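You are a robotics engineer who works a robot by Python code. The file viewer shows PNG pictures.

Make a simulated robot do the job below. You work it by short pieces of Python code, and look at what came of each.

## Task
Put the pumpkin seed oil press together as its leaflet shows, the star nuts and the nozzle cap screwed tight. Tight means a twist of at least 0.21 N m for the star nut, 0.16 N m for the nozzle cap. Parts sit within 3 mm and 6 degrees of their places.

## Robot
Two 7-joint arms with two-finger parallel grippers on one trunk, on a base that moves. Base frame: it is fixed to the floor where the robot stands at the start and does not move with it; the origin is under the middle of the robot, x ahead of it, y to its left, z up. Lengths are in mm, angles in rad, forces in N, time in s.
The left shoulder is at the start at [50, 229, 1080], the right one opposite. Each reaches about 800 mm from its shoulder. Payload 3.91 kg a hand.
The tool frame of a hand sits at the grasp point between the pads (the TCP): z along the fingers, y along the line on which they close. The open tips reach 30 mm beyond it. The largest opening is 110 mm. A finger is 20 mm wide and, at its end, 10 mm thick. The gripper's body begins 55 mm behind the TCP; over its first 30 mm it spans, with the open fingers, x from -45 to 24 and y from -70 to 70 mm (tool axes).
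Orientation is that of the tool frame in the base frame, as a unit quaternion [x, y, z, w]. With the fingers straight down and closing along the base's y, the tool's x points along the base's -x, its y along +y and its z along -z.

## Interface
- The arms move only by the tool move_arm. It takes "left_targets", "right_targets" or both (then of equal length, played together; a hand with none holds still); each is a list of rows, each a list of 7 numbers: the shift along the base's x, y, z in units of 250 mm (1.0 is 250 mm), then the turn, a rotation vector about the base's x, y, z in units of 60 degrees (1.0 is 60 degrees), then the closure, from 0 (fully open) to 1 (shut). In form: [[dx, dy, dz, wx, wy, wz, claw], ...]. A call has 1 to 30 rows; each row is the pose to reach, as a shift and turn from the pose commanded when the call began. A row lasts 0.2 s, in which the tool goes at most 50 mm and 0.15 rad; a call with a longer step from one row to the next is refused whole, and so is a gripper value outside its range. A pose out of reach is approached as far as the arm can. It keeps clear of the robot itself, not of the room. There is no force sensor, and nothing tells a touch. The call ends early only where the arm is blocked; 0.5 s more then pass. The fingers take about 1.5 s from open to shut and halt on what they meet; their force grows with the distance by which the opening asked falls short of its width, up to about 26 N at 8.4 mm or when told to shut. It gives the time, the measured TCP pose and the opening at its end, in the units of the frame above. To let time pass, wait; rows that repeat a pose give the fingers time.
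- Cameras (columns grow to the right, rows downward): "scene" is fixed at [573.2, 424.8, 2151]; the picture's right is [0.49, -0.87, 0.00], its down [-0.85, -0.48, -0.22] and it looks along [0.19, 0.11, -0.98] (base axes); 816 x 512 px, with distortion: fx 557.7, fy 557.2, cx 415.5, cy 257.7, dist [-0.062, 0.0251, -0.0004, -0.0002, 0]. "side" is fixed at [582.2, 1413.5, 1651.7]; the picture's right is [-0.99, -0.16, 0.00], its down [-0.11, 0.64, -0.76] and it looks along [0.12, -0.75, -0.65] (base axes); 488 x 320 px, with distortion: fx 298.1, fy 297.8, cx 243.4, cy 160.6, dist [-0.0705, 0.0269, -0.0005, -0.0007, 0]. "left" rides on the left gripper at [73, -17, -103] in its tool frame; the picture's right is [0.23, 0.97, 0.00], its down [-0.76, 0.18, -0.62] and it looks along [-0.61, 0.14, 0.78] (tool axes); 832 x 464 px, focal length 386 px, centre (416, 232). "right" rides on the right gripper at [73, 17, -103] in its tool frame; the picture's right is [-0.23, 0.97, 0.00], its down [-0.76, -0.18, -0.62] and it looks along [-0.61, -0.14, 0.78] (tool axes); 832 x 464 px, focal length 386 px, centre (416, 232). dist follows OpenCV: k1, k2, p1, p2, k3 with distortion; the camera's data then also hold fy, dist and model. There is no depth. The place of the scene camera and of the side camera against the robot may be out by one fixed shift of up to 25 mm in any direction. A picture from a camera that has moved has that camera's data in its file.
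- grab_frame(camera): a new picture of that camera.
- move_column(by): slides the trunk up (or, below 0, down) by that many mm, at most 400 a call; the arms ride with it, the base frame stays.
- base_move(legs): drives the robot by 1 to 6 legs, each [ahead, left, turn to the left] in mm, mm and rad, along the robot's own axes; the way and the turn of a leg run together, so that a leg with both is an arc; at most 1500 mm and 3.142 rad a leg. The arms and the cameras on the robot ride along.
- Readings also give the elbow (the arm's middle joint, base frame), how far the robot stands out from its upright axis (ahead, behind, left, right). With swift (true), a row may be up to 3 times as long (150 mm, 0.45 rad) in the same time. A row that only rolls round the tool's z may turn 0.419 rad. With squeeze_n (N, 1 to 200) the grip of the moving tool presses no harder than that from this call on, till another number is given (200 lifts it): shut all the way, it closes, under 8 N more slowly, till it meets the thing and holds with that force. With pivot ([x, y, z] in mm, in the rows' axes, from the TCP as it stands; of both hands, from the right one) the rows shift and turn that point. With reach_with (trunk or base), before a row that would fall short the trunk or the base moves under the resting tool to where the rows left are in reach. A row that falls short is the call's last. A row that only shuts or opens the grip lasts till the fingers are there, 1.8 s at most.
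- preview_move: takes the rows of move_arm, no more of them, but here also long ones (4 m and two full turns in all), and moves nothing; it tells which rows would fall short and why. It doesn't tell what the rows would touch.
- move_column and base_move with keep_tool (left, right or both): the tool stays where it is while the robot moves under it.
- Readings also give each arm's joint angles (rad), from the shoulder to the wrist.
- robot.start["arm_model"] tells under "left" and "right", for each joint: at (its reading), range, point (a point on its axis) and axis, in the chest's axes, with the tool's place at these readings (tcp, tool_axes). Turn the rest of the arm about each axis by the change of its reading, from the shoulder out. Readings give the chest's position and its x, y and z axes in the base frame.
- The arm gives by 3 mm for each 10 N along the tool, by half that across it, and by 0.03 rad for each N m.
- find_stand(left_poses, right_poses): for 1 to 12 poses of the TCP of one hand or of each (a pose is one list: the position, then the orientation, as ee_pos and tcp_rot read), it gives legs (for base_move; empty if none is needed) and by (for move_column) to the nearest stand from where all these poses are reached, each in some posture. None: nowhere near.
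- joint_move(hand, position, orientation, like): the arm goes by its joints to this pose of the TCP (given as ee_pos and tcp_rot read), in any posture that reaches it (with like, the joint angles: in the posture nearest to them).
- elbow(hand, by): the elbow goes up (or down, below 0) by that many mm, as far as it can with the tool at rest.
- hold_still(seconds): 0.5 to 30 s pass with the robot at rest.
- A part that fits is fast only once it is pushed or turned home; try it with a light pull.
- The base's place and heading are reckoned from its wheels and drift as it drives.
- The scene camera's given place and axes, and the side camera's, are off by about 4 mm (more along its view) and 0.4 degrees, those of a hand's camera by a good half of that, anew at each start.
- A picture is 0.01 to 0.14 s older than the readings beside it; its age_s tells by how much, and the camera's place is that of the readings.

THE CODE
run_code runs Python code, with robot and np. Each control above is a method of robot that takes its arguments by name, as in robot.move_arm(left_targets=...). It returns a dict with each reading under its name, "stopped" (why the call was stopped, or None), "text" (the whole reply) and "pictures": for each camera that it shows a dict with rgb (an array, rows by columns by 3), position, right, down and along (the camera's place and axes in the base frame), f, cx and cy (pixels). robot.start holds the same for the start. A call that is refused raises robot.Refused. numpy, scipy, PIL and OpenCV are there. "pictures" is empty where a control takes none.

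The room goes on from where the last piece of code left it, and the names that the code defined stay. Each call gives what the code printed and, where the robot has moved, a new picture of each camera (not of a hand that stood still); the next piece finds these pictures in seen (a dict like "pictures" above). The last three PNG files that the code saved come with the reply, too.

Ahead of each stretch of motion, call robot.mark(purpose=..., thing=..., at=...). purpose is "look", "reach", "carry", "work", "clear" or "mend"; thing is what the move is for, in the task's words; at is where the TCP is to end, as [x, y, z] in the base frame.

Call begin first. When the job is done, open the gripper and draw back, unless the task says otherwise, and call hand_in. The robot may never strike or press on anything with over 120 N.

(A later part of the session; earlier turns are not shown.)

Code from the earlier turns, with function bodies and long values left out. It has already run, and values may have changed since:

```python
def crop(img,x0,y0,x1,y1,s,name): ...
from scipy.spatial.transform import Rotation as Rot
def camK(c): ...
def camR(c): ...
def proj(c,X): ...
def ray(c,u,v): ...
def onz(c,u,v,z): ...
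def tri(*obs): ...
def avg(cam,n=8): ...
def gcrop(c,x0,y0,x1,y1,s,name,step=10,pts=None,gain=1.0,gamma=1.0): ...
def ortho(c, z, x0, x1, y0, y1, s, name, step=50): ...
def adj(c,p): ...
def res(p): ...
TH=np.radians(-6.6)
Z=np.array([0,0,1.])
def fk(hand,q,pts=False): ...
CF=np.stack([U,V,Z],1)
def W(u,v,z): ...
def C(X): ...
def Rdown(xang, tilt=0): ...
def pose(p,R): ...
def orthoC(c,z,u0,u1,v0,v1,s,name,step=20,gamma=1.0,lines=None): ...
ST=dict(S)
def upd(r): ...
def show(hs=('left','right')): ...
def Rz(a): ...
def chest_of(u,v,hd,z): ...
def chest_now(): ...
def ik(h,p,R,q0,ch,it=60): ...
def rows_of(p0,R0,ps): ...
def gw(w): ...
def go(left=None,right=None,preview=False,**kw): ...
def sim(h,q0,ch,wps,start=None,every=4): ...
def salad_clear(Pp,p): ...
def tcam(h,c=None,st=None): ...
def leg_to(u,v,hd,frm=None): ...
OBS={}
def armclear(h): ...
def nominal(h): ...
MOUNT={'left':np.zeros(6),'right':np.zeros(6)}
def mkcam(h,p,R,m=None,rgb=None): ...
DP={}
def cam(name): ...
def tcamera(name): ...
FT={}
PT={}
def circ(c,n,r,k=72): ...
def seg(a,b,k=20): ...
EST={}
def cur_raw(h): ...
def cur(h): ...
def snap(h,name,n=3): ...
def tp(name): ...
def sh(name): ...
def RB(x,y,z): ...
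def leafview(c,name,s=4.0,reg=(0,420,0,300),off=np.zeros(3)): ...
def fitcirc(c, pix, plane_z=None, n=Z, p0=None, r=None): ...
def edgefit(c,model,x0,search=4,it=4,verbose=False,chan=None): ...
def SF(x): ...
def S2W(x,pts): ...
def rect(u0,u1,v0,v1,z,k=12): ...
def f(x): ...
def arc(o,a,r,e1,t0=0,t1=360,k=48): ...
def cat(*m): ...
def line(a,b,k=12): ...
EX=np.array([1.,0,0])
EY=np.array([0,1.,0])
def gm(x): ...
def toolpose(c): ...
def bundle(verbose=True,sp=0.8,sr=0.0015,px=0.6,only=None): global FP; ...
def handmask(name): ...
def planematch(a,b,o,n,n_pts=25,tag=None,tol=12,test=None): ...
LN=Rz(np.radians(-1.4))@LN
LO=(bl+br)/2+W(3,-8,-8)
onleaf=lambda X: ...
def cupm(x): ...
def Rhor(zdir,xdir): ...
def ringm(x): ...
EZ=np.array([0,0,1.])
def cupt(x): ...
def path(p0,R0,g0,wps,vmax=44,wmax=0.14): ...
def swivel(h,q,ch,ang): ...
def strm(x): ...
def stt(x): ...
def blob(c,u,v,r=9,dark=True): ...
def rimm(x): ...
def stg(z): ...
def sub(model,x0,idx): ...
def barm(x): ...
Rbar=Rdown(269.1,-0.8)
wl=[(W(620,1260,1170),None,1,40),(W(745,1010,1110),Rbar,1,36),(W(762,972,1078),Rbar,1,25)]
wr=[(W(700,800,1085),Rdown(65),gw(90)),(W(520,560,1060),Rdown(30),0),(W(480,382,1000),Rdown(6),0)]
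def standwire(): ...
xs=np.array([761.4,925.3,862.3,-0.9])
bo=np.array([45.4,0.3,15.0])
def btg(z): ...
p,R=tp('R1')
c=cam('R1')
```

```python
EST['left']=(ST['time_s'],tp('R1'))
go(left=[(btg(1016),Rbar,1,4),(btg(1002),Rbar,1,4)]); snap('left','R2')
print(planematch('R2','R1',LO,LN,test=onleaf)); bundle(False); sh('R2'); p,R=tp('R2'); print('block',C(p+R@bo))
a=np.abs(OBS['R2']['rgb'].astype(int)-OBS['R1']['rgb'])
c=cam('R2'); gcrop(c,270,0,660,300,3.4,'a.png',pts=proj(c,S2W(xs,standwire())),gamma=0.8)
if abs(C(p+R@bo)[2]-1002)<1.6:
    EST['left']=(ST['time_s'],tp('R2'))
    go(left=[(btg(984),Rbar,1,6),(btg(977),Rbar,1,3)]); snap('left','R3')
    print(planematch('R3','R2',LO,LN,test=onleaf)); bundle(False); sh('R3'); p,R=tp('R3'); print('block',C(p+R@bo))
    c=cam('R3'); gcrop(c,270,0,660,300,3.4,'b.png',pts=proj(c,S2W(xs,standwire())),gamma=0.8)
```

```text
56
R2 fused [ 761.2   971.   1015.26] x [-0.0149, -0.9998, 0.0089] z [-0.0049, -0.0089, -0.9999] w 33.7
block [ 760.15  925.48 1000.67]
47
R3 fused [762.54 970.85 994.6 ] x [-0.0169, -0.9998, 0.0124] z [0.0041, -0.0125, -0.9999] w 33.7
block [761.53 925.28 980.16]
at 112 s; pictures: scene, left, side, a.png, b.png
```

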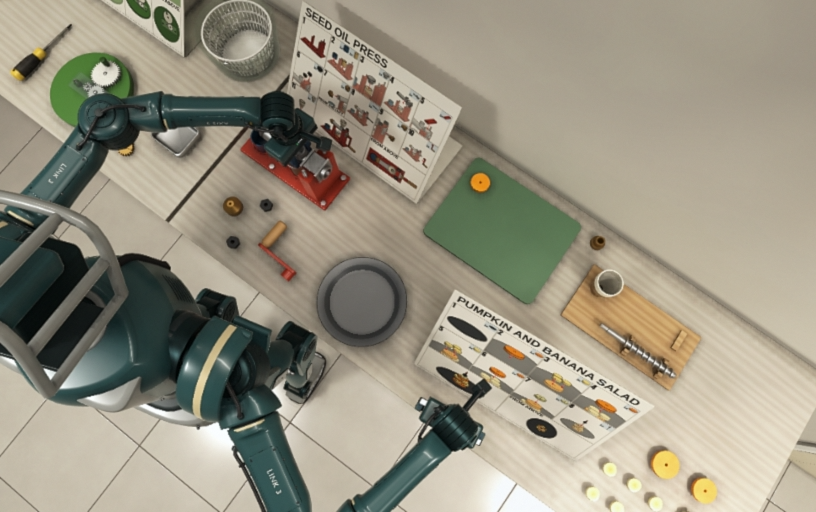

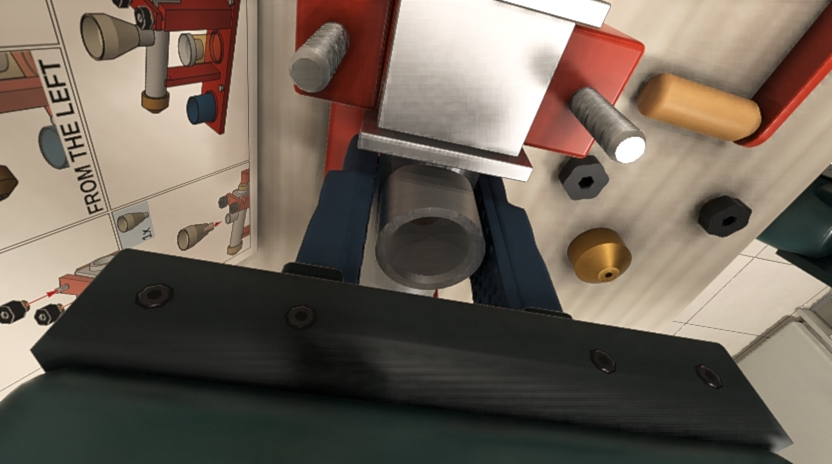

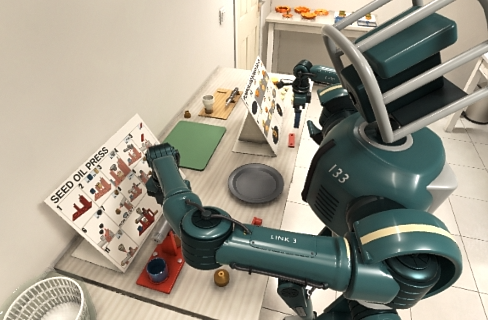

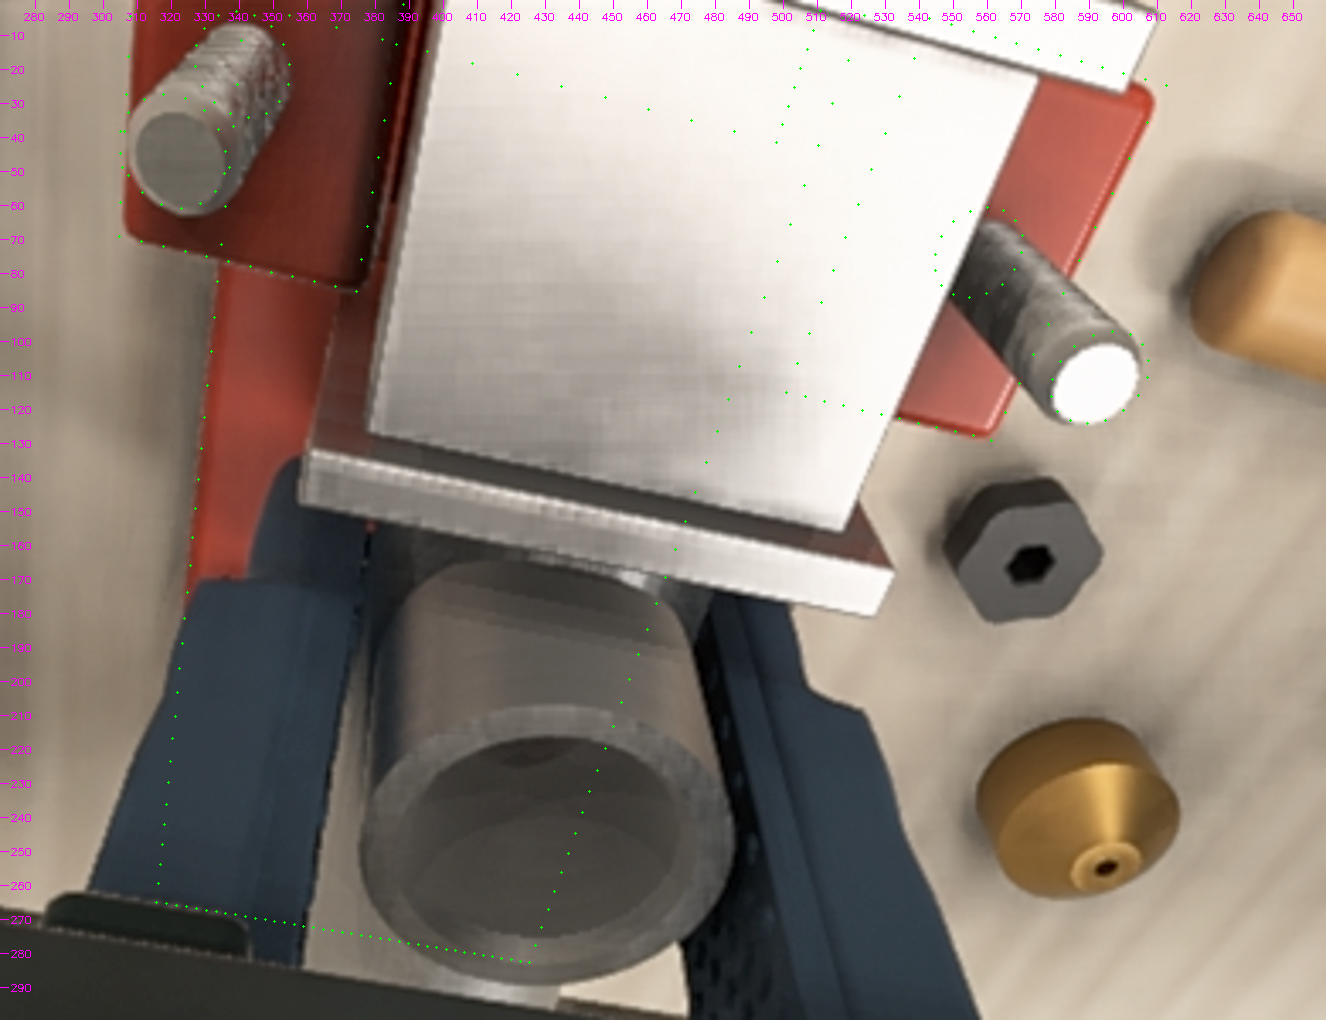

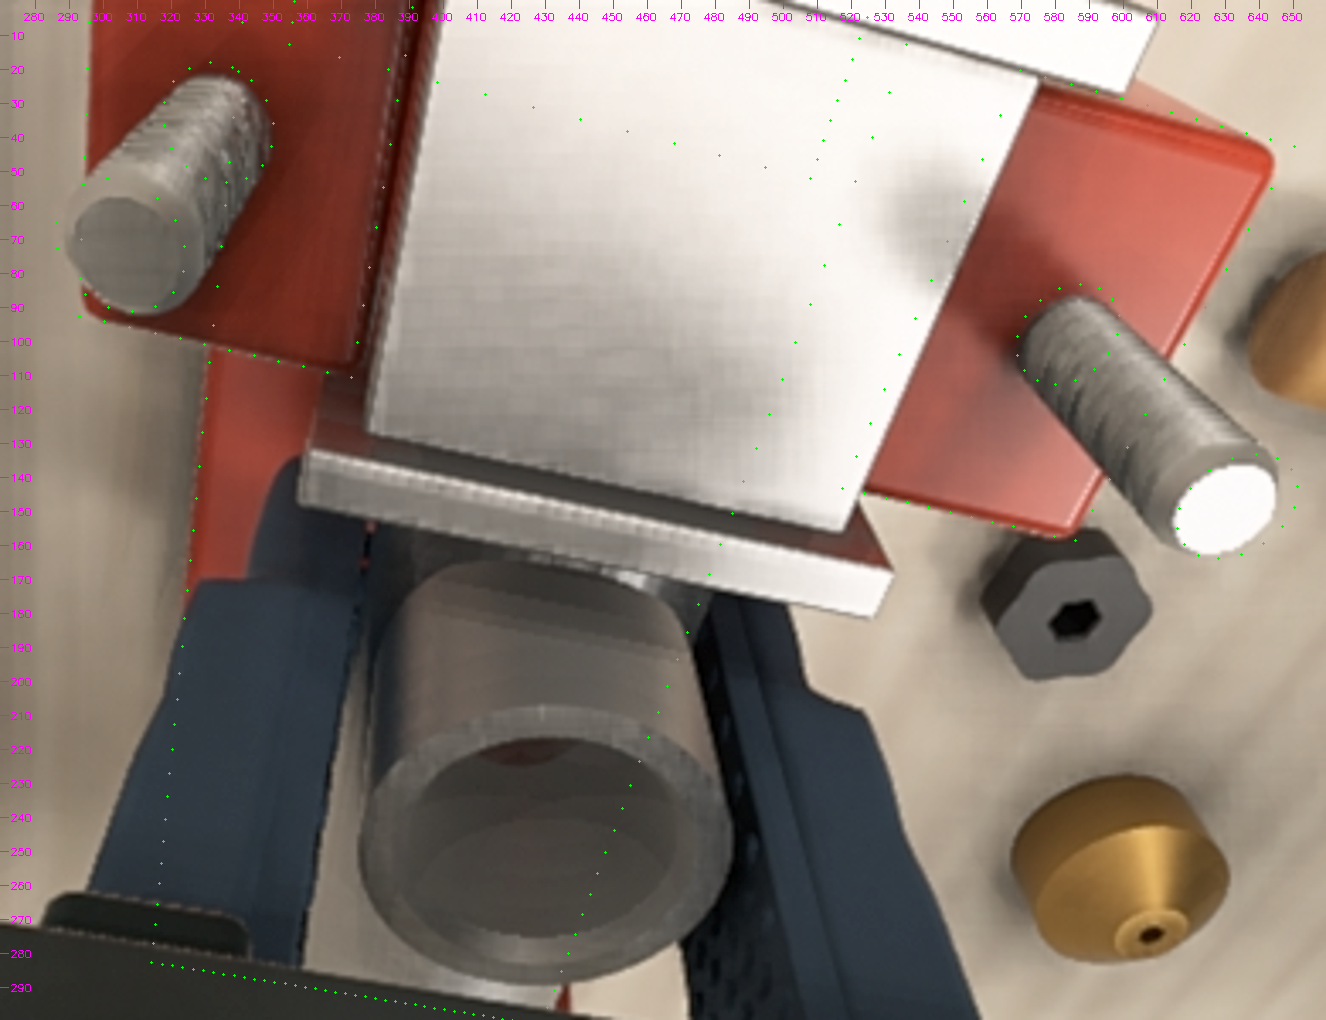

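```python
p,R=cur('left')
robot.mark(purpose='clear',thing='barrel',at=[float(x) for x in W(762,975,1075)])
go(left=[(None,None,gw(54))]); snap('left','R4')
go(left=[(p+Z*30,None,gw(58),15),(W(762,975,1075),Rdown(269),gw(62),30)]); snap('left','R5')
print(planematch('R5','R0',LO,LN,test=onleaf)); bundle(False)
def barrelwire(): 
    zc=979.5-xs[2]
    return np.vstack([rect(-23.8,23.8,17.4,22,zc+23.8),rect(-23.8,23.8,-22,-17.4,zc+23.8),circ((0,40.9,zc+38),Z,15,36),circ((0,40.9,zc+38),Z,11.8,36),circ((0,139.6,zc),EY,17,36),circ((0,151.6,zc),EY,15.5,36)])
c=cam('R5'); gcrop(c,300,0,620,290,3.6,'a.png',pts=proj(c,S2W(xs,barrelwire())),gamma=0.8)
c=cam('R0r'); gcrop(c,335,10,525,115,7,'b.png')
for p_ in[(374.5,78.5),(485.5,53),(347,63.5),(506.5,24),(510.5,69.5),(360,103.5)]: print(C(onz(c,*p_,858)))
```

```text
55
[484.7  405.43 858.  ]
[491.27 337.89 858.  ]
[495.22 420.14 858.  ]
[505.2  326.02 858.  ]
[480.13 323.   858.  ]
[470.59 417.45 858.  ]
at 115 s; pictures: scene, left, side, a.png, b.png
```

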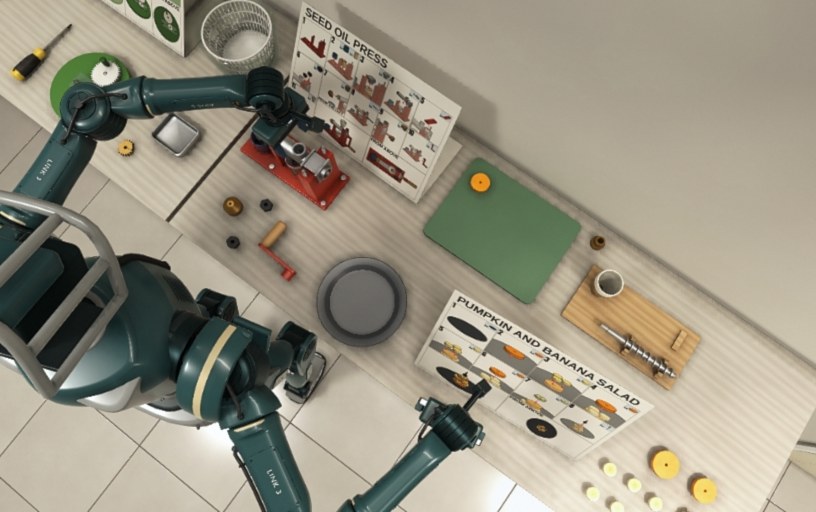

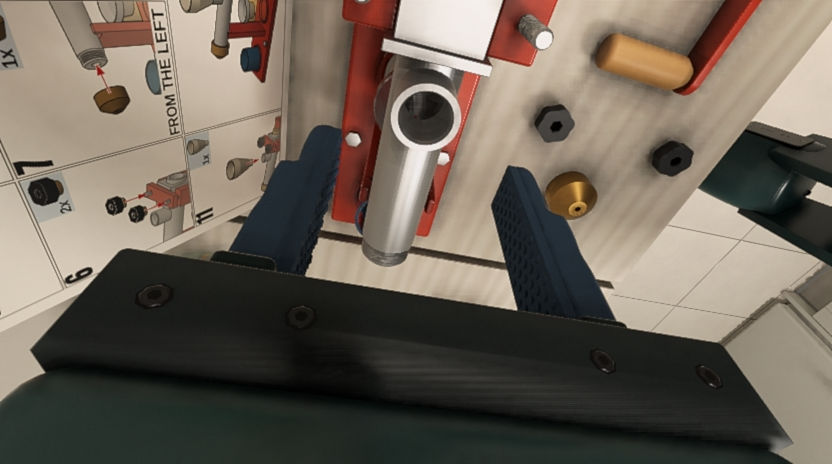

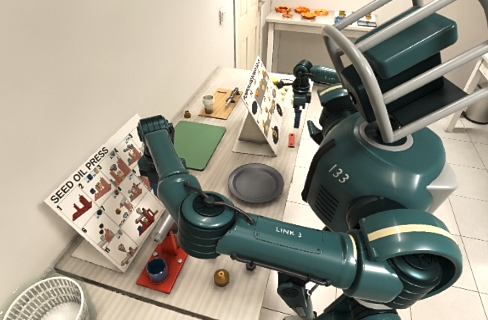

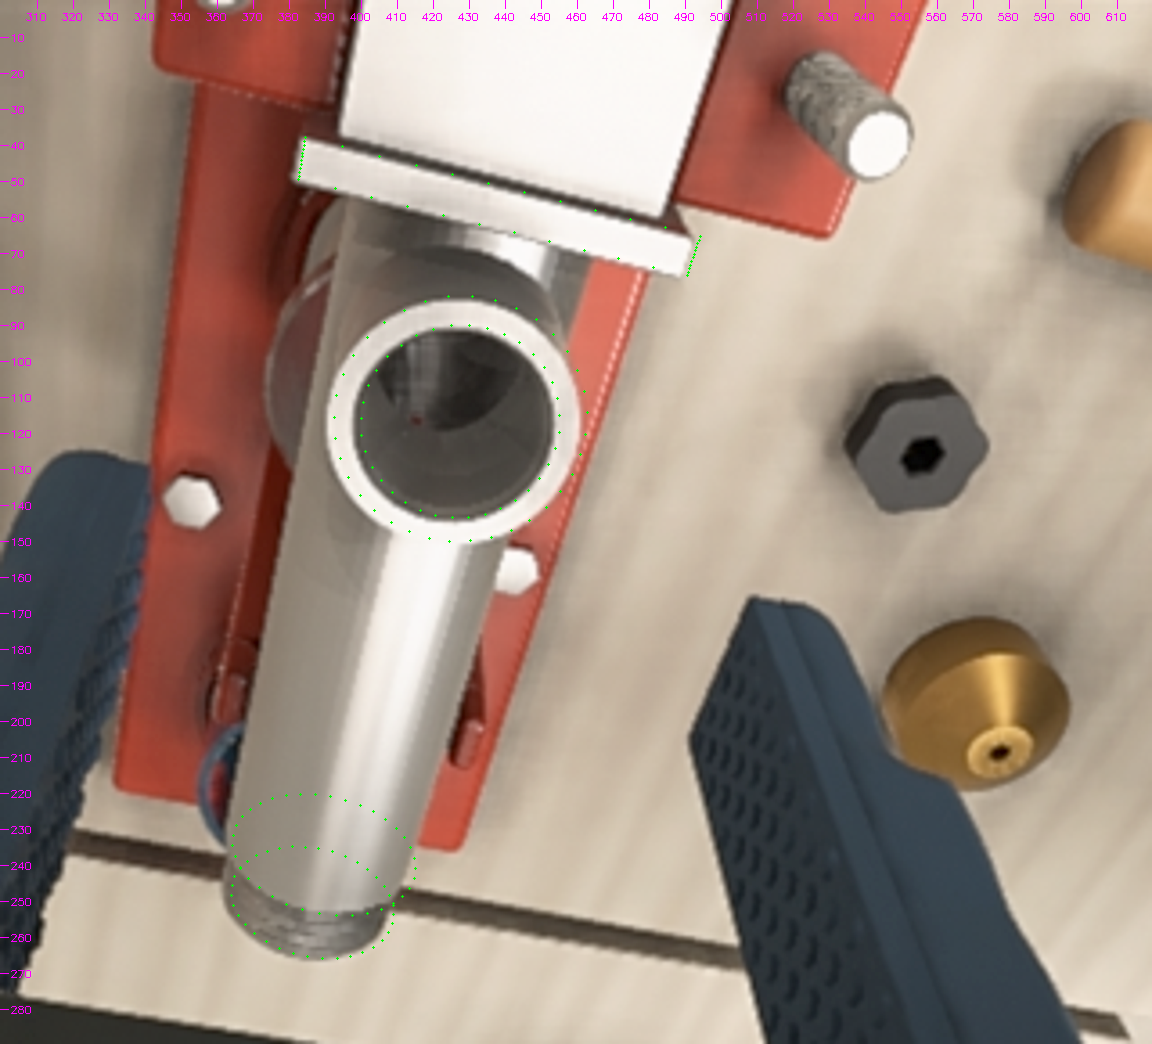

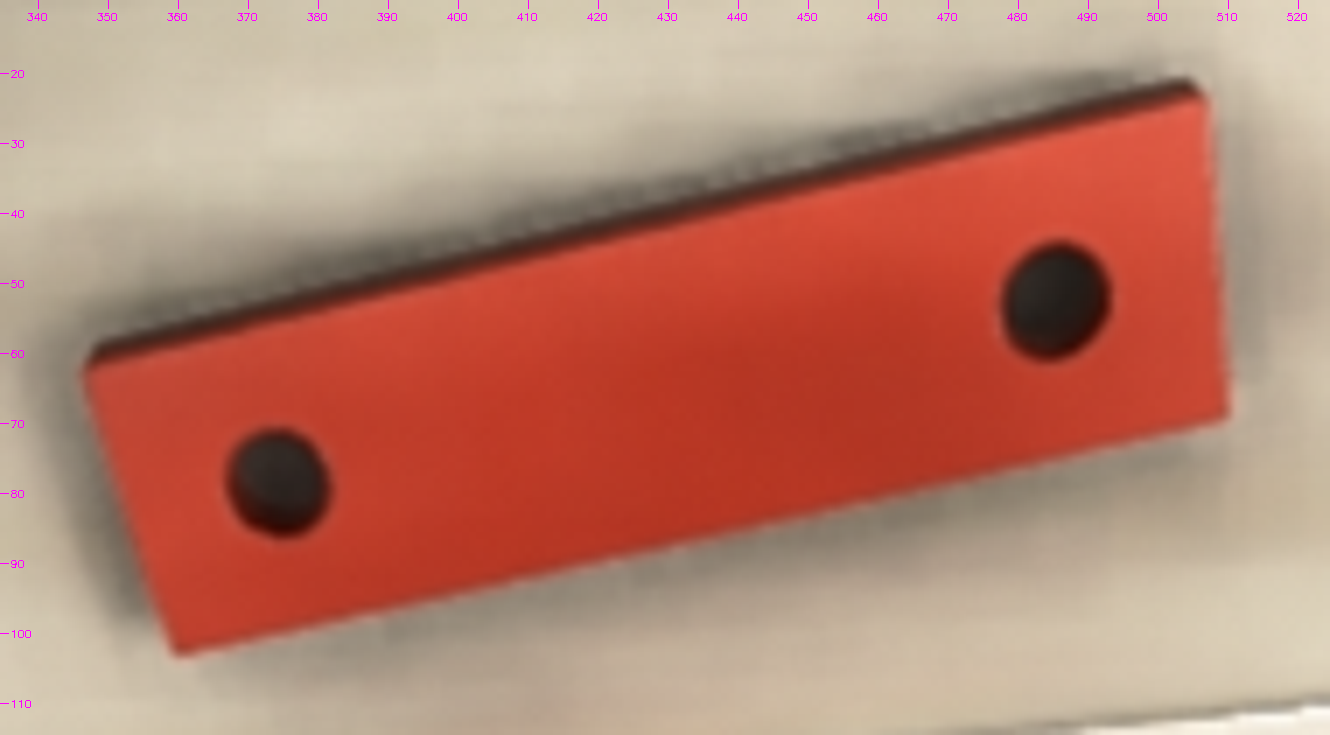

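```python
Rr=Rdown(5.7)
robot.mark(purpose='reach',thing='clamp bar',at=[float(x) for x in W(488,371.6,882)])
EST['right']=(ST['time_s'],tp('R0r'))
go(left=[(W(700,1030,1070),Rdown(295),gw(66)),(W(592,1072,960),Rdown(340),gw(66))],right=[(W(488,371.6,940),Rr,0,15),(W(488,371.6,897),Rr,0,10)])
snap('left','R6'); snap('right','R6r'); sh('R6'); sh('R6r'); show()
c=cam('R6r'); 
def barwire(o,R):
    return np.vstack([rect(-12.5,12.5,-47.5,47.5,0,20),circ((0,34,0),Z,4.6,20),circ((0,-34,0),Z,4.6,20)])@R.T+o
gcrop(c,250,60,620,240,4,'a.png',pts=proj(c,barwire(W(488,371.6,857.7),Rz(TH+np.radians(5.7)))))
```

```text
R6 fused [ 592.55 1071.84  961.33] x [0.9401, -0.3408, -0.0035] z [-0.0031, 0.0019, -1.0] w 66.7
R6r fused [487.59 374.49 897.4 ] x [0.9949, 0.1006, 0.0005] z [0.0004, 0.0011, -1.0] w 108.6
left uvz [ 592.55 1071.84  961.33] x [0.94, -0.341, -0.004] z [-0.003, 0.002, -1.0] w 66.7 q [1.674, 0.417, -1.929, 1.99, -1.609, 1.248, 0.991] elb [ 508.42 1344.65 1249.4 ]
right uvz [487.59 374.49 897.4 ] x [0.995, 0.101, 0.001] z [0.0, 0.001, -1.0] w 108.6 q [1.794, 2.346, -2.056, 1.836, -1.813, 1.304, -0.318] elb [ 212.39  456.03 1169.9 ]
base [250.5 936.7] 12.67 chest z 1225.1 out [459.0, 295.0, 401.0, 673.0] t 117.8
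at 118 s; pictures: scene, right, left, side, a.png
```

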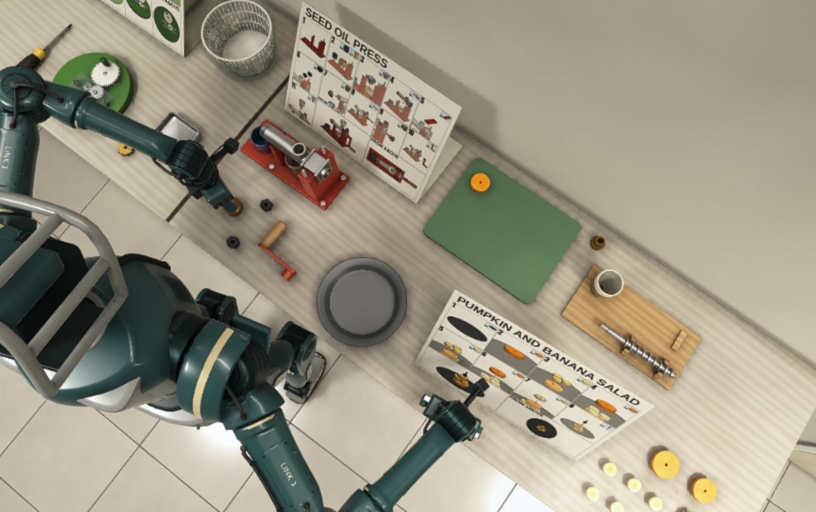

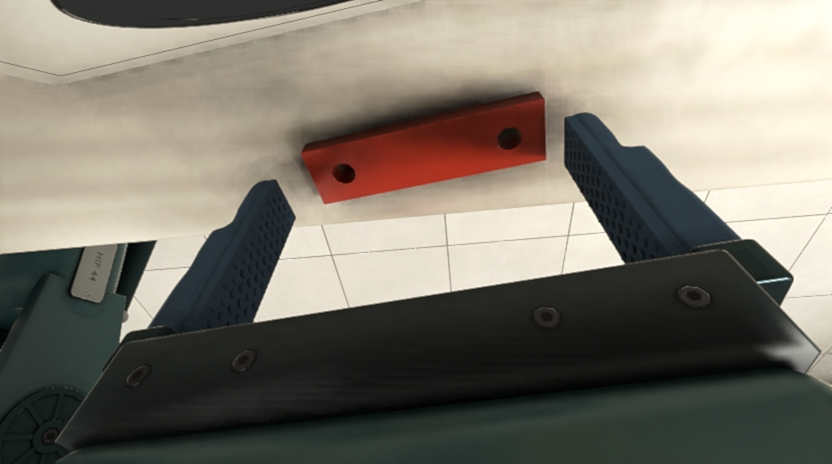

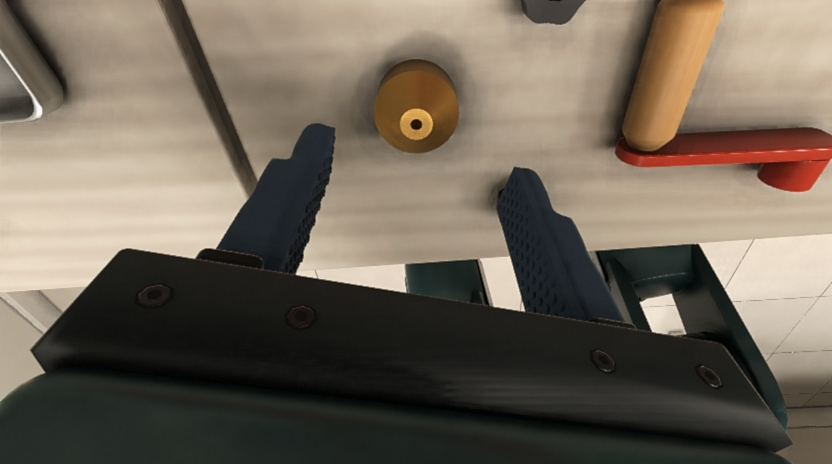

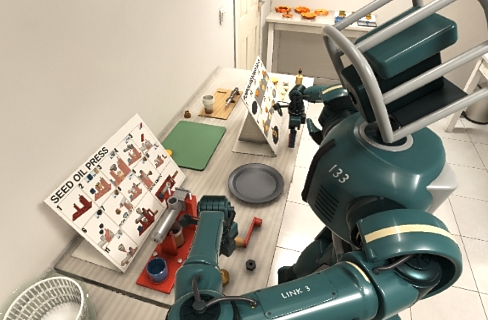

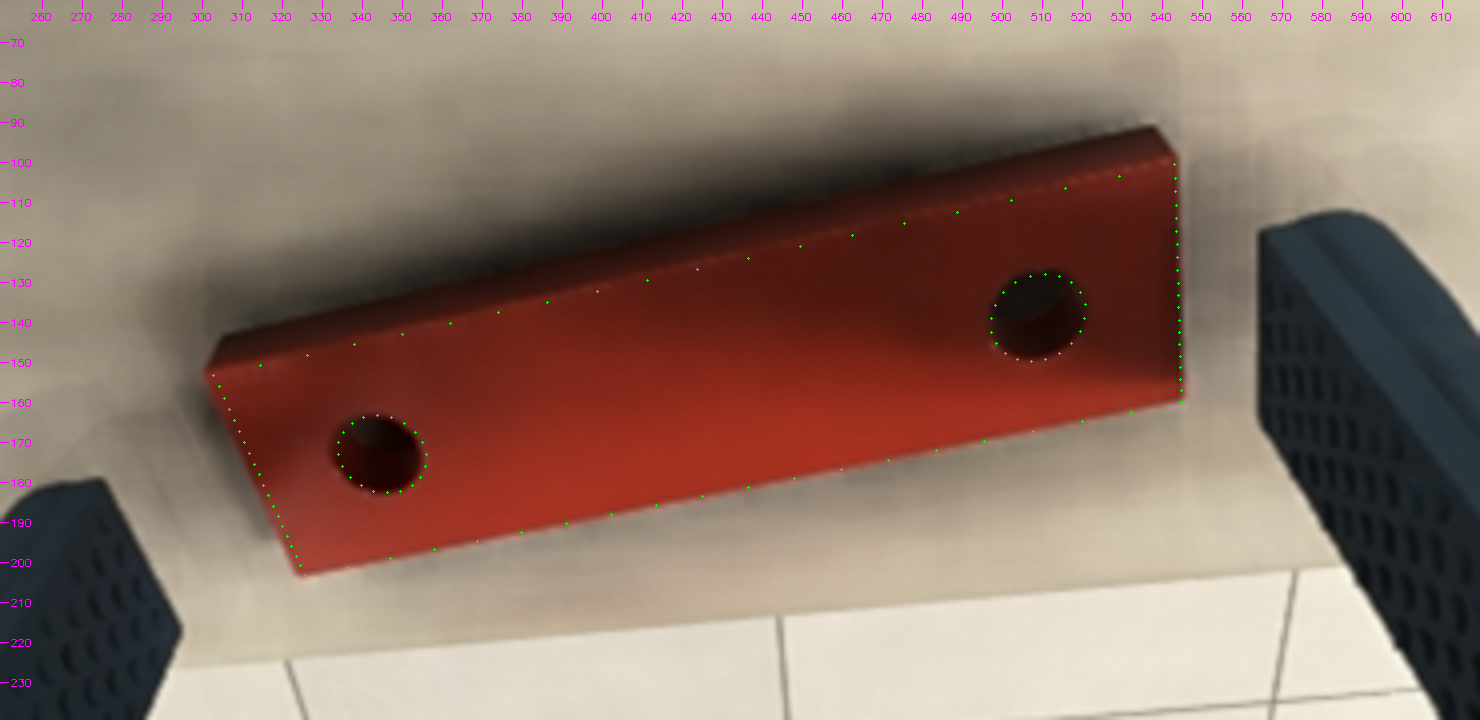

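```python
FT['Q_cap']['R6']=blob(OBS['R6'],416,124.5,9); FT['Q_cap']['R5']=blob(OBS['R5'],577,208.5,5); FT['Q_cap']['R3']=blob(OBS['R3'],608.3,274.3,6)
bundle(False); print(C(PT['Q_cap']),DP['R6'],MOUNT)
cc=C(PT['Q_cap']); c=cam('R6'); e1=tp('R6')[1][:,0]
def capm(x):
    o=W(x[0],x[1],851); return cat(arc(o,Z,x[2],e1,-60,60,30),arc(o+Z*x[3],Z,x[2],e1,-150,150,50),arc(W(x[0],x[1],cc[2]),Z,x[4],e1,k=30))
xk,e,ok=edgefit(c,capm,[cc[0],cc[1],21.3,17,8],search=3); print(xk,e,ok)
gcrop(c,360,45,475,165,7,'a.png',pts=proj(c,capm(xk)[0]),gamma=0.8)
c=cam('R3'); gcrop(c,555,215,645,295,10,'b.png',pts=proj(c,capm(xk)[0]),gamma=0.8)
```

```text
[ 590.21 1074.35  882.28] [ 0.47 -0.28 -0.22 -0.   -0.   -0.  ] {'left': array([-0.8 , -1.48,  1.27,  0.  , -0.01,  0.  ]), 'right': array([-0.24, -0.28,  0.96,  0.  ,  0.  ,  0.  ])}
[ 590.22 1074.36   21.93   19.21    8.06] 0.028267487128856694 1.0
at 118 s; pictures: a.png, b.png
```

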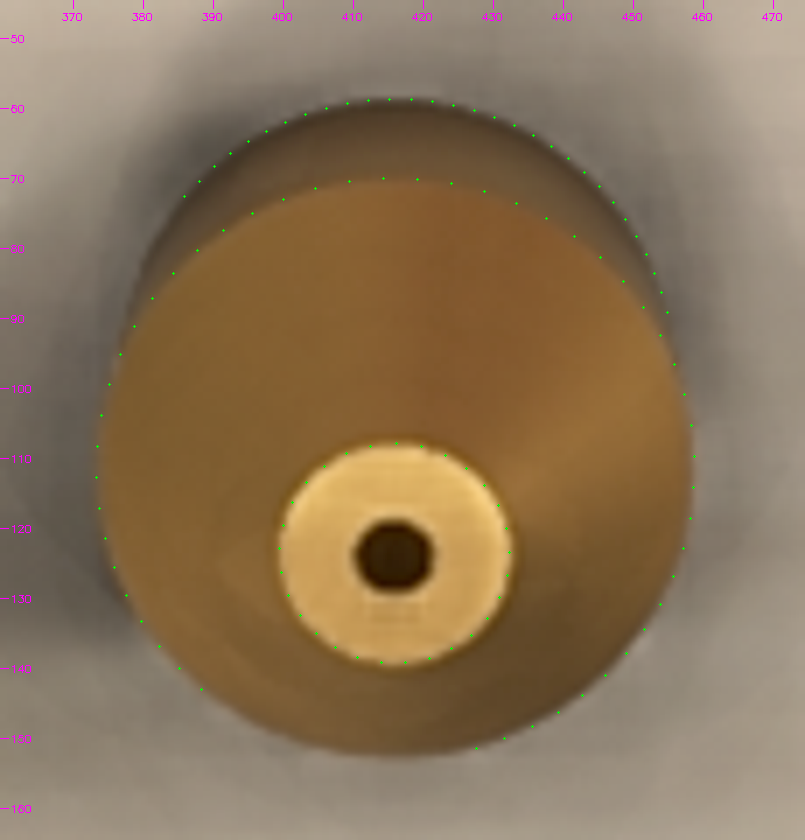

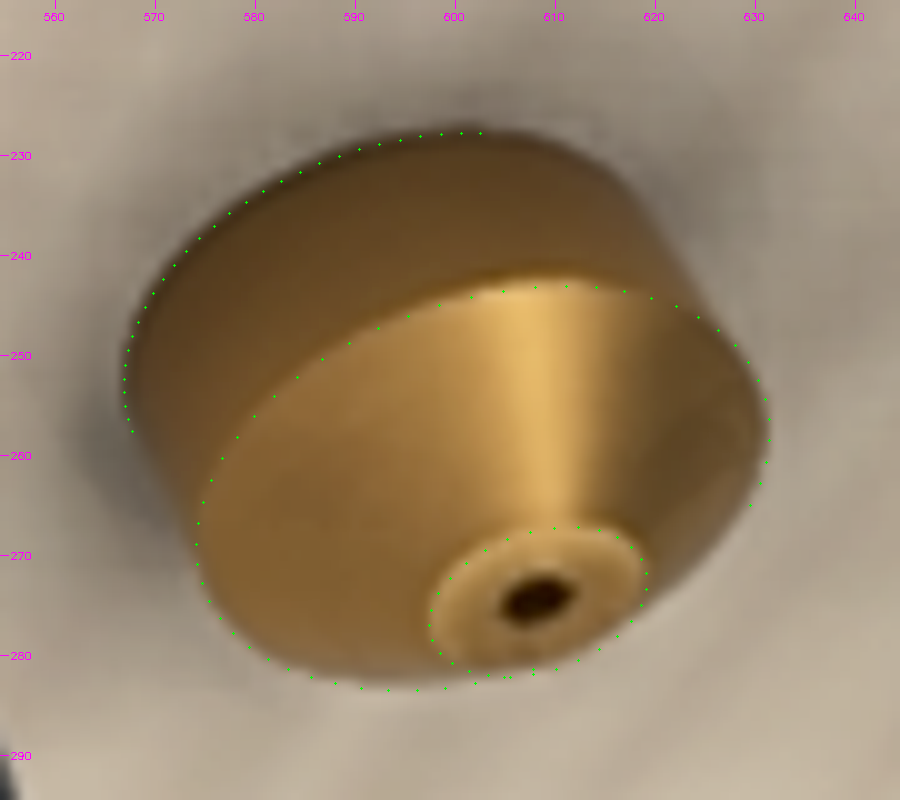

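```python
EST['left']=(ST['time_s'],tp('R6')); EST['right']=(ST['time_s'],tp('R6r'))
Rc_=Rdown(340)
go(left=[(W(590.2,1074.4,905),Rc_,gw(60),25),(W(590.2,1074.4,883.5),Rc_,gw(56),10)],right=[(W(488,371.8,892),Rr,0,3),(W(488,371.8,882.3),Rr,0,3)])
snap('left','R7'); snap('right','R7r'); sh('R7'); sh('R7r')
def capt(x):
    R=Rot.from_rotvec([x[3],x[4],0]).as_matrix(); m=cat(arc((0,0,0),EZ,22,EX,-60,60,30),arc((0,0,-19.1),EZ,22,EX,-70,70,30),arc((0,0,-19.1),EZ,22,EX,130,230,20),arc((0,0,-31.2),EZ,8.06,EX,k=30),arc((0,0,-31.2),EZ,2.65,EX,k=16))
    return m[0]@R.T+x[:3],m[1]@R.T
t=tcamera('R7'); y,e,ok=edgefit(t,sub(capt,[0,0,32.5,0,0],[0,1,2]),[0,0,32.5],search=5); print(y,e,ok)
gcrop(t,320,80,510,250,5,'a.png',pts=proj(t,capt(np.r_[y,0,0])[0]),gamma=0.8)
def bart(x):
    R=Rot.from_rotvec([x[4],x[5],x[3]]).as_matrix(); m=cat(arc((0,34,0),EZ,4.6,EX,k=24),arc((0,-34,0),EZ,4.6,EX,k=24),line((-12.5,-44,0),(-12.5,44,0),30),line((12.5,-44,8),(12.5,44,8),30),line((12.5,-44,0),(12.5,44,0),10))
    return m[0]@R.T+x[:3],m[1]@R.T
t=tcamera('R7r'); yb,e,ok=edgefit(t,sub(bart,[0,0,23.3,0,0,0],[0,1,2,3]),[0,0,23.3,0],search=5); print(yb,np.degrees(yb[3]),e,ok)
gcrop(t,250,80,620,260,4,'b.png',pts=proj(t,bart(np.r_[yb,0,0])[0]),gamma=0.8)
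```

```text
R7 fused [ 589.58 1073.34  883.2 ] x [0.9397, -0.3419, -0.0065] z [-0.0059, 0.0028, -1.0] w 56.4
R7r fused [488.01 371.27 881.62] x [0.995, 0.0994, -0.0003] z [-0.0004, 0.001, -1.0] w 108.6
[-0.26 -0.9  32.01] 0.27299424260962585 1.0
[ 2.85 -0.97 20.18 -0.  ] -0.03073134237591805 0.18357548117934025 0.9067796610169492
at 119 s; pictures: scene, right, left, side, a.png, b.png
```

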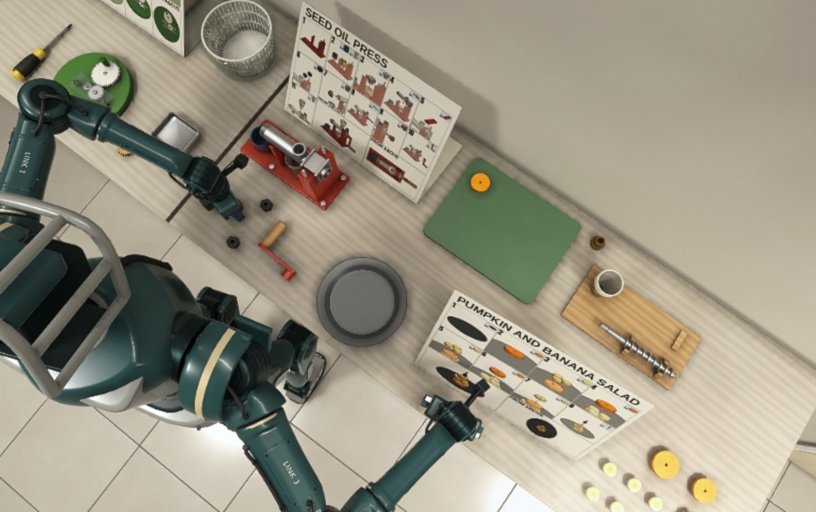

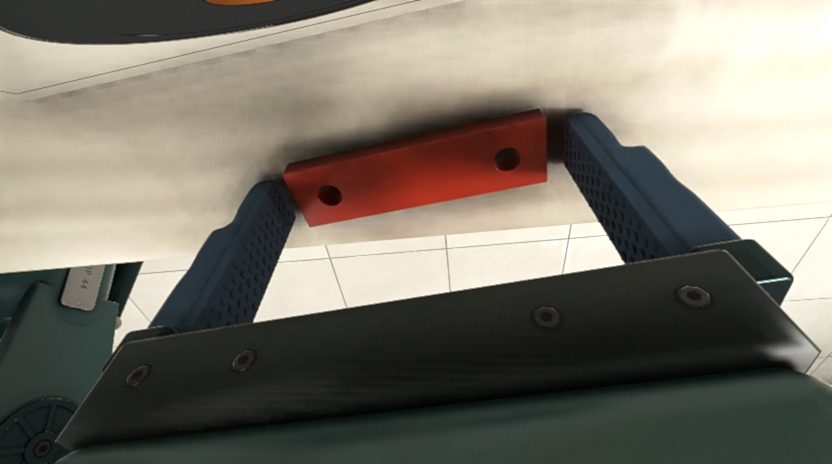

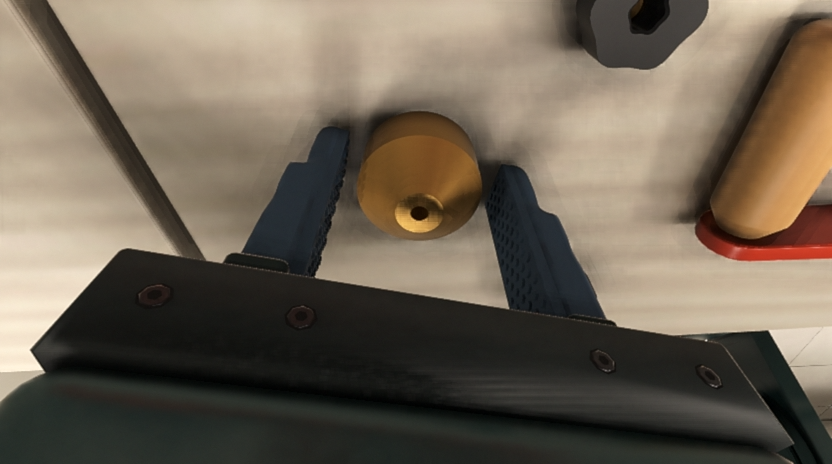

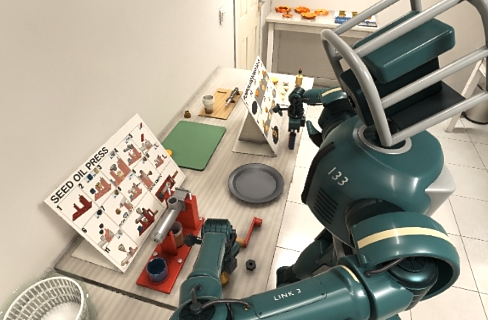

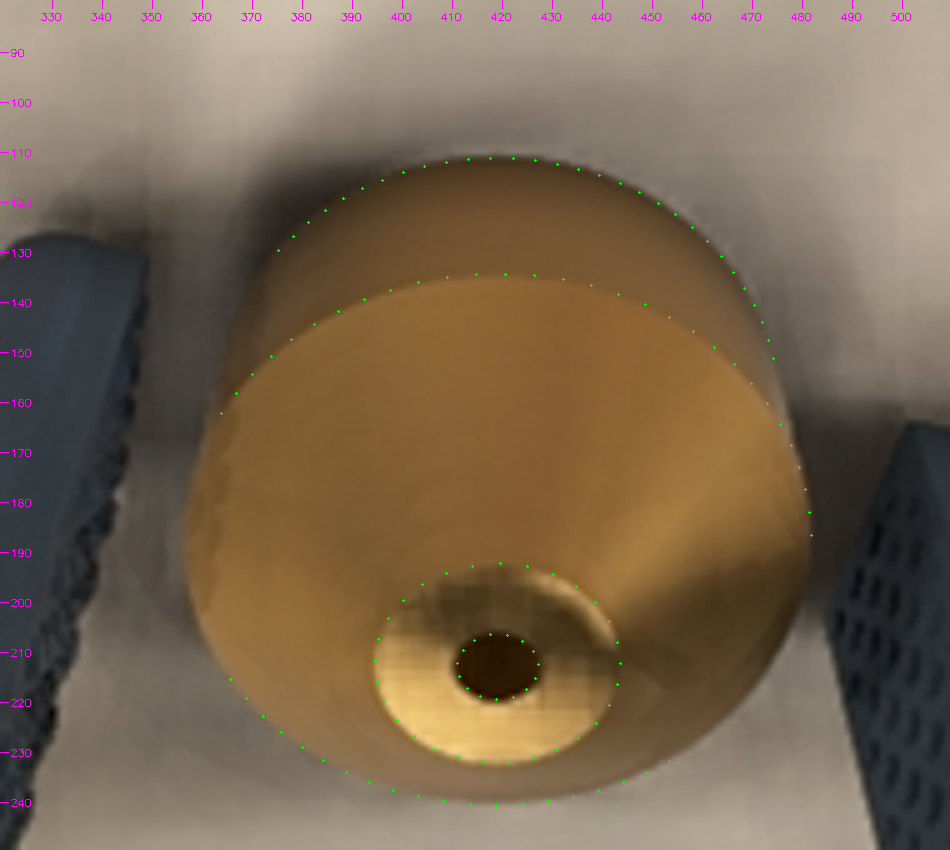

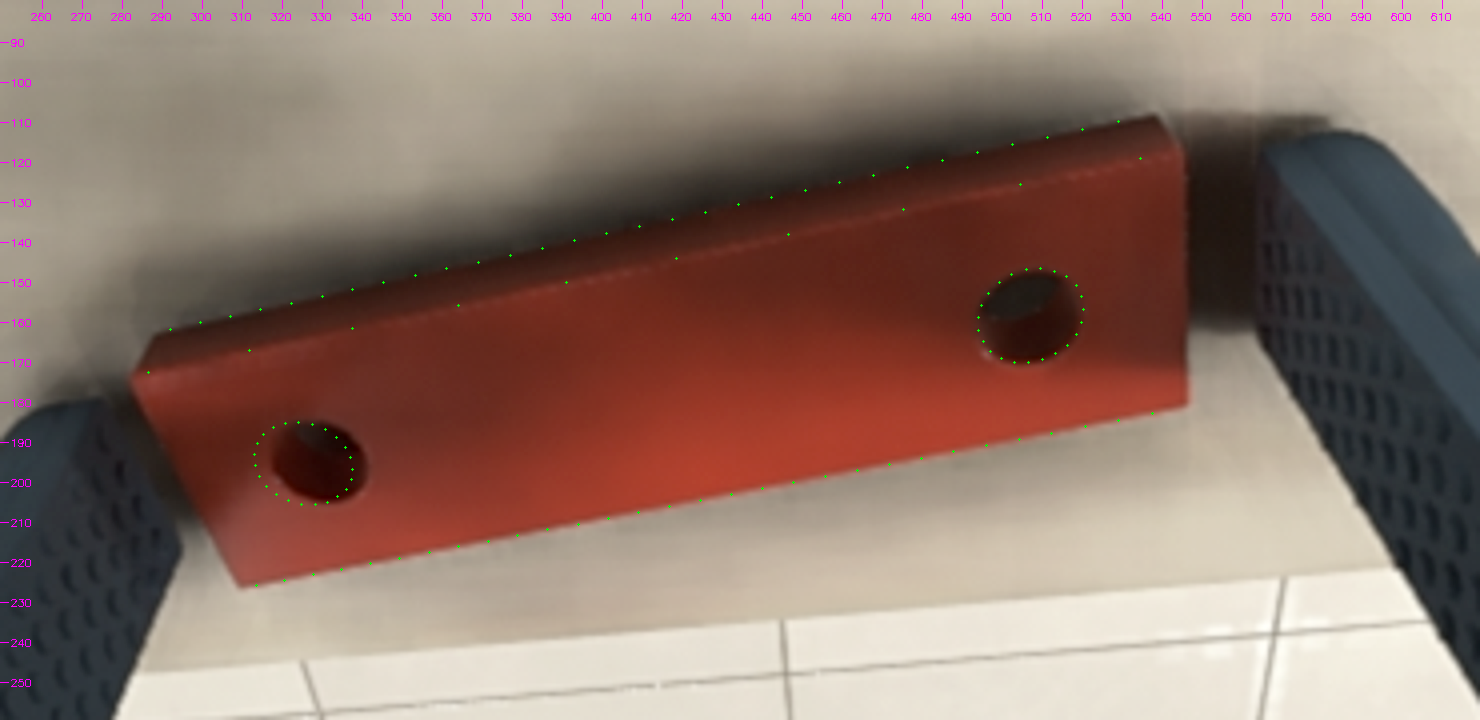

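```python
go(left=[(None,None,1)],right=[(None,None,1)]); snap('left','R8'); snap('right','R8r'); sh('R8'); sh('R8r')
def SA(): 
    o,R=SF(xs); return o,R[:,0],R[:,1]
o_,Us,Vs=SA()
def Rcap(ang):  # ang: clockwise turn (deg) from camera-toward-robot
    a=np.radians(ang); return Rhor(-Vs,-Us*np.cos(a)-Z*np.sin(a))
ZAX=979.5
def AXP(v): return o_+Vs*v+Z*(ZAX-xs[2])
pl,Rl=cur('left')
wl=[(pl+Z*25,None,1,20),(W(600,1120,1000),Rdown(365),1),(AXP(265),Rcap(40),1)]
q=sim('left',ST['left_joint angles'],chest_now(),wl+[(AXP(170),None,1)],every=3)
pr_,Rr_=cur('right')
wr=[(pr_+Z*20,None,1,15),(W(480,400,1000),None,1),(W(520,560,1070),Rdown(30),1),(W(700,820,1095),Rdown(70),1),(W(761,928,1085),Rdown(89.1),1)]
q=sim('right',ST['right_joint angles'],chest_now(),wr,every=3)
```

```text
R8 fused [ 589.66 1073.49  883.14] x [0.9398, -0.3417, -0.0066] z [-0.0059, 0.0032, -1.0] w 43.7
R8r fused [488.32 371.44 881.62] x [0.995, 0.0997, 0.0001] z [0.0001, 0.0002, -1.0] w 95.4
0 [ 590. 1073.  902.] [ 1.59  0.39 -2.02  1.94 -1.71  1.16  1.01] 0.0 0.0 elb [ 514. 1336. 1216.] wr [ 591. 1073. 1092.] salad 569
3 [ 598. 1112.  984.] [ 1.75  0.55 -1.92  2.03 -1.54  1.27  1.23] 0.0 0.0 elb [ 482. 1375. 1261.] wr [ 599. 1112. 1174.] salad 608
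6 [ 621. 1129.  997.] [ 1.72  0.57 -1.87  1.79 -1.25  1.36  1.22] 0.0 0.0 elb [ 479. 1380. 1252.] wr [ 661. 1150. 1182.] salad 625
9 [ 647. 1140.  994.] [ 1.62  0.53 -1.84  1.47 -0.98  1.48  1.21] 0.0 0.0 elb [ 489. 1371. 1227.] wr [ 724. 1197. 1158.] salad 636
12 [ 673. 1151.  991.] [ 1.52  0.47 -1.81  1.15 -0.75  1.62  1.27] 0.0 0.0 elb [ 500. 1357. 1198.] wr [ 770. 1249. 1122.] salad 648
15 [ 699. 1162.  988.] [ 1.41  0.4  -1.78  0.82 -0.53  1.76  1.39] 0.0 0.0 elb [ 509. 1337. 1166.] wr [ 794. 1299. 1078.] salad 661
18 [ 725. 1173.  985.] [ 1.3   0.32 -1.73  0.5  -0.33  1.87  1.59] 0.0 0.0 elb [ 514. 1313. 1134.] wr [ 797. 1341. 1034.] salad 675
21 [ 750. 1184.  981.] [ 1.21  0.26 -1.65  0.28 -0.16  1.88  1.85] 0.0 0.0 elb [ 514. 1295. 1108.] wr [ 782. 1371.  996.] salad 689
24 [ 765. 1138.  980.] [ 1.16  0.38 -1.6   0.65 -0.07  1.52  2.03] 0.0 0.0 elb [ 492. 1328. 1100.] wr [ 768. 1328.  979.] salad 647
27 [ 764. 1095.  980.] [ 1.16  0.37 -1.6   0.77 -0.07  1.39  2.04] 0.0 0.0 elb [ 494. 1324. 1099.] wr [ 767. 1285.  979.] salad 605
0 [488. 371. 896.] [ 1.78  2.34 -2.03  1.83 -1.8   1.31 -0.32] 0.0 0.0 elb [ 211.  454. 1167.] wr [ 488.  371. 1086.] salad 76
3 [ 483.  411. 1005.] [ 1.68  2.42 -1.67  2.08 -1.65  1.58 -0.24] 0.0 0.0 elb [ 187.  464. 1192.] wr [ 483.  411. 1195.] salad 132
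6 [ 512.  527. 1056.] [ 1.68  2.27 -1.51  2.4  -1.51  1.72 -0.08] 0.0 0.0 elb [ 227.  442. 1199.] wr [ 512.  527. 1246.] salad 126
9 [ 573.  637. 1077.] [ 1.68  1.78 -1.44  2.45 -1.41  1.73  0.18] 0.0 0.0 elb [ 375.  417. 1216.] wr [ 573.  637. 1267.] salad 154
12 [ 647.  744. 1088.] [ 1.67  1.25 -1.45  2.24 -1.42  1.72  0.21] 0.0 0.0 elb [ 528.  472. 1231.] wr [ 647.  744. 1278.] salad 185
15 [ 718.  853. 1092.] [ 1.66  0.81 -1.47  1.87 -1.47  1.71 -0.02] 0.0 0.0 elb [ 620.  572. 1239.] wr [ 718.  853. 1282.] salad 156
18 [ 759.  924. 1085.] [ 1.64  0.55 -1.49  1.58 -1.51  1.69 -0.28] 0.0 0.0 elb [ 650.  646. 1239.] wr [ 759.  924. 1275.] salad 191
19 [ 761.  928. 1085.] [ 1.64  0.53 -1.49  1.57 -1.51  1.69 -0.29] 0.0 0.0 elb [ 651.  650. 1239.] wr [ 761.  928. 1275.] salad 194
at 121 s; pictures: scene, right, left, side
```

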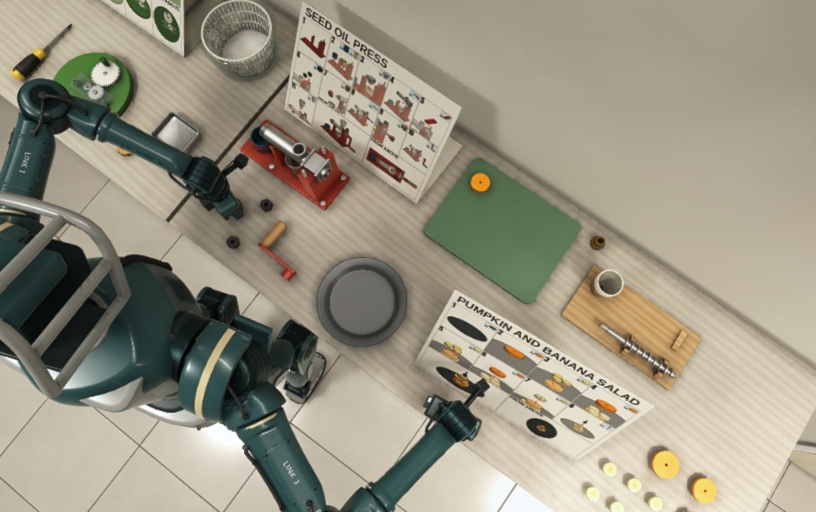

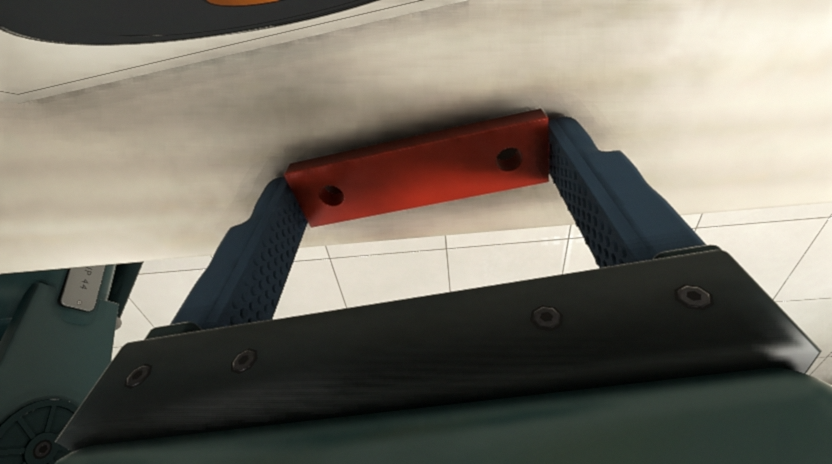

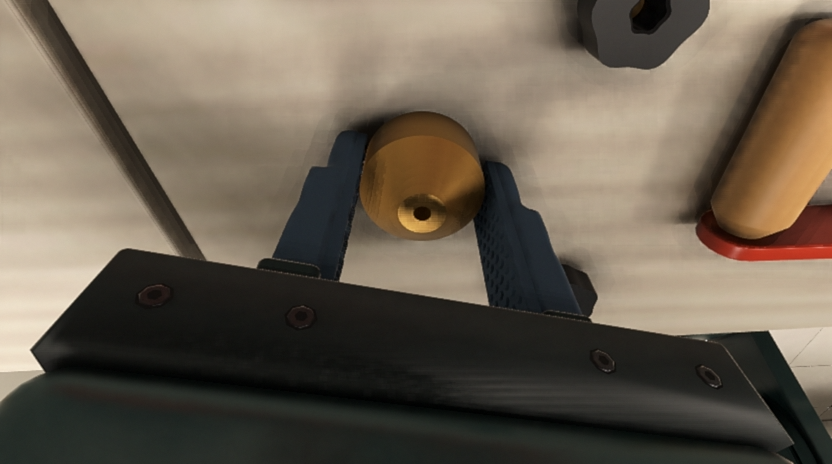

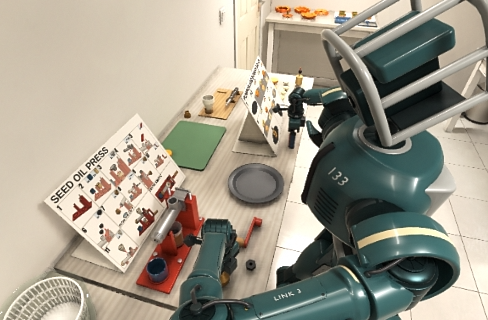

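```python
wl=[(pl+Z*25,None,1,20),(W(600,1120,1000),Rdown(370),1),(AXP(235),Rcap(8),1)]
wr=[(pr_+Z*20,None,1,15),(W(480,400,1000),None,1),(W(520,560,1070),Rdown(30),1),(W(700,820,1095),Rdown(70),1),(W(761,926,1075),Rdown(89.1),1,25)]
print(go(left=wl,right=wr,preview=True))
robot.mark(purpose='carry',thing='clamp bar',at=[float(x) for x in W(761.4,925.3,1030)])
go(left=wl,right=wr); snap('left','S0l'); snap('right','S0'); sh('S0l'); sh('S0'); show()
```

```text
every row is in reach
S0l fused [ 765.31 1161.66  979.2 ] x [-0.9896, 0.0207, -0.1422] z [-0.0206, -0.9998, -0.0025] w 43.7
S0 fused [ 760.47  925.21 1074.93] x [0.0215, 0.9998, -0.0018] z [0.0012, -0.0019, -1.0] w 95.4
left uvz [ 765.31 1161.66  979.2 ] x [-0.99, 0.021, -0.142] z [-0.021, -1.0, -0.002] w 43.7 q [1.236, 0.36, -1.861, 0.552, 0.159, 1.614, 2.519] elb [ 501.13 1324.98 1116.7 ]
right uvz [ 760.47  925.21 1074.93] x [0.022, 1.0, -0.002] z [0.001, -0.002, -1.0] w 95.4 q [1.607, 0.545, -1.475, 1.585, -1.539, 1.686, -0.284] elb [ 649.28  645.81 1231.6 ]
base [250.5 936.7] 12.67 chest z 1218.0 out [648.0, 295.0, 381.0, 436.0] t 126.5
at 126 s; pictures: scene, right, left, side
```

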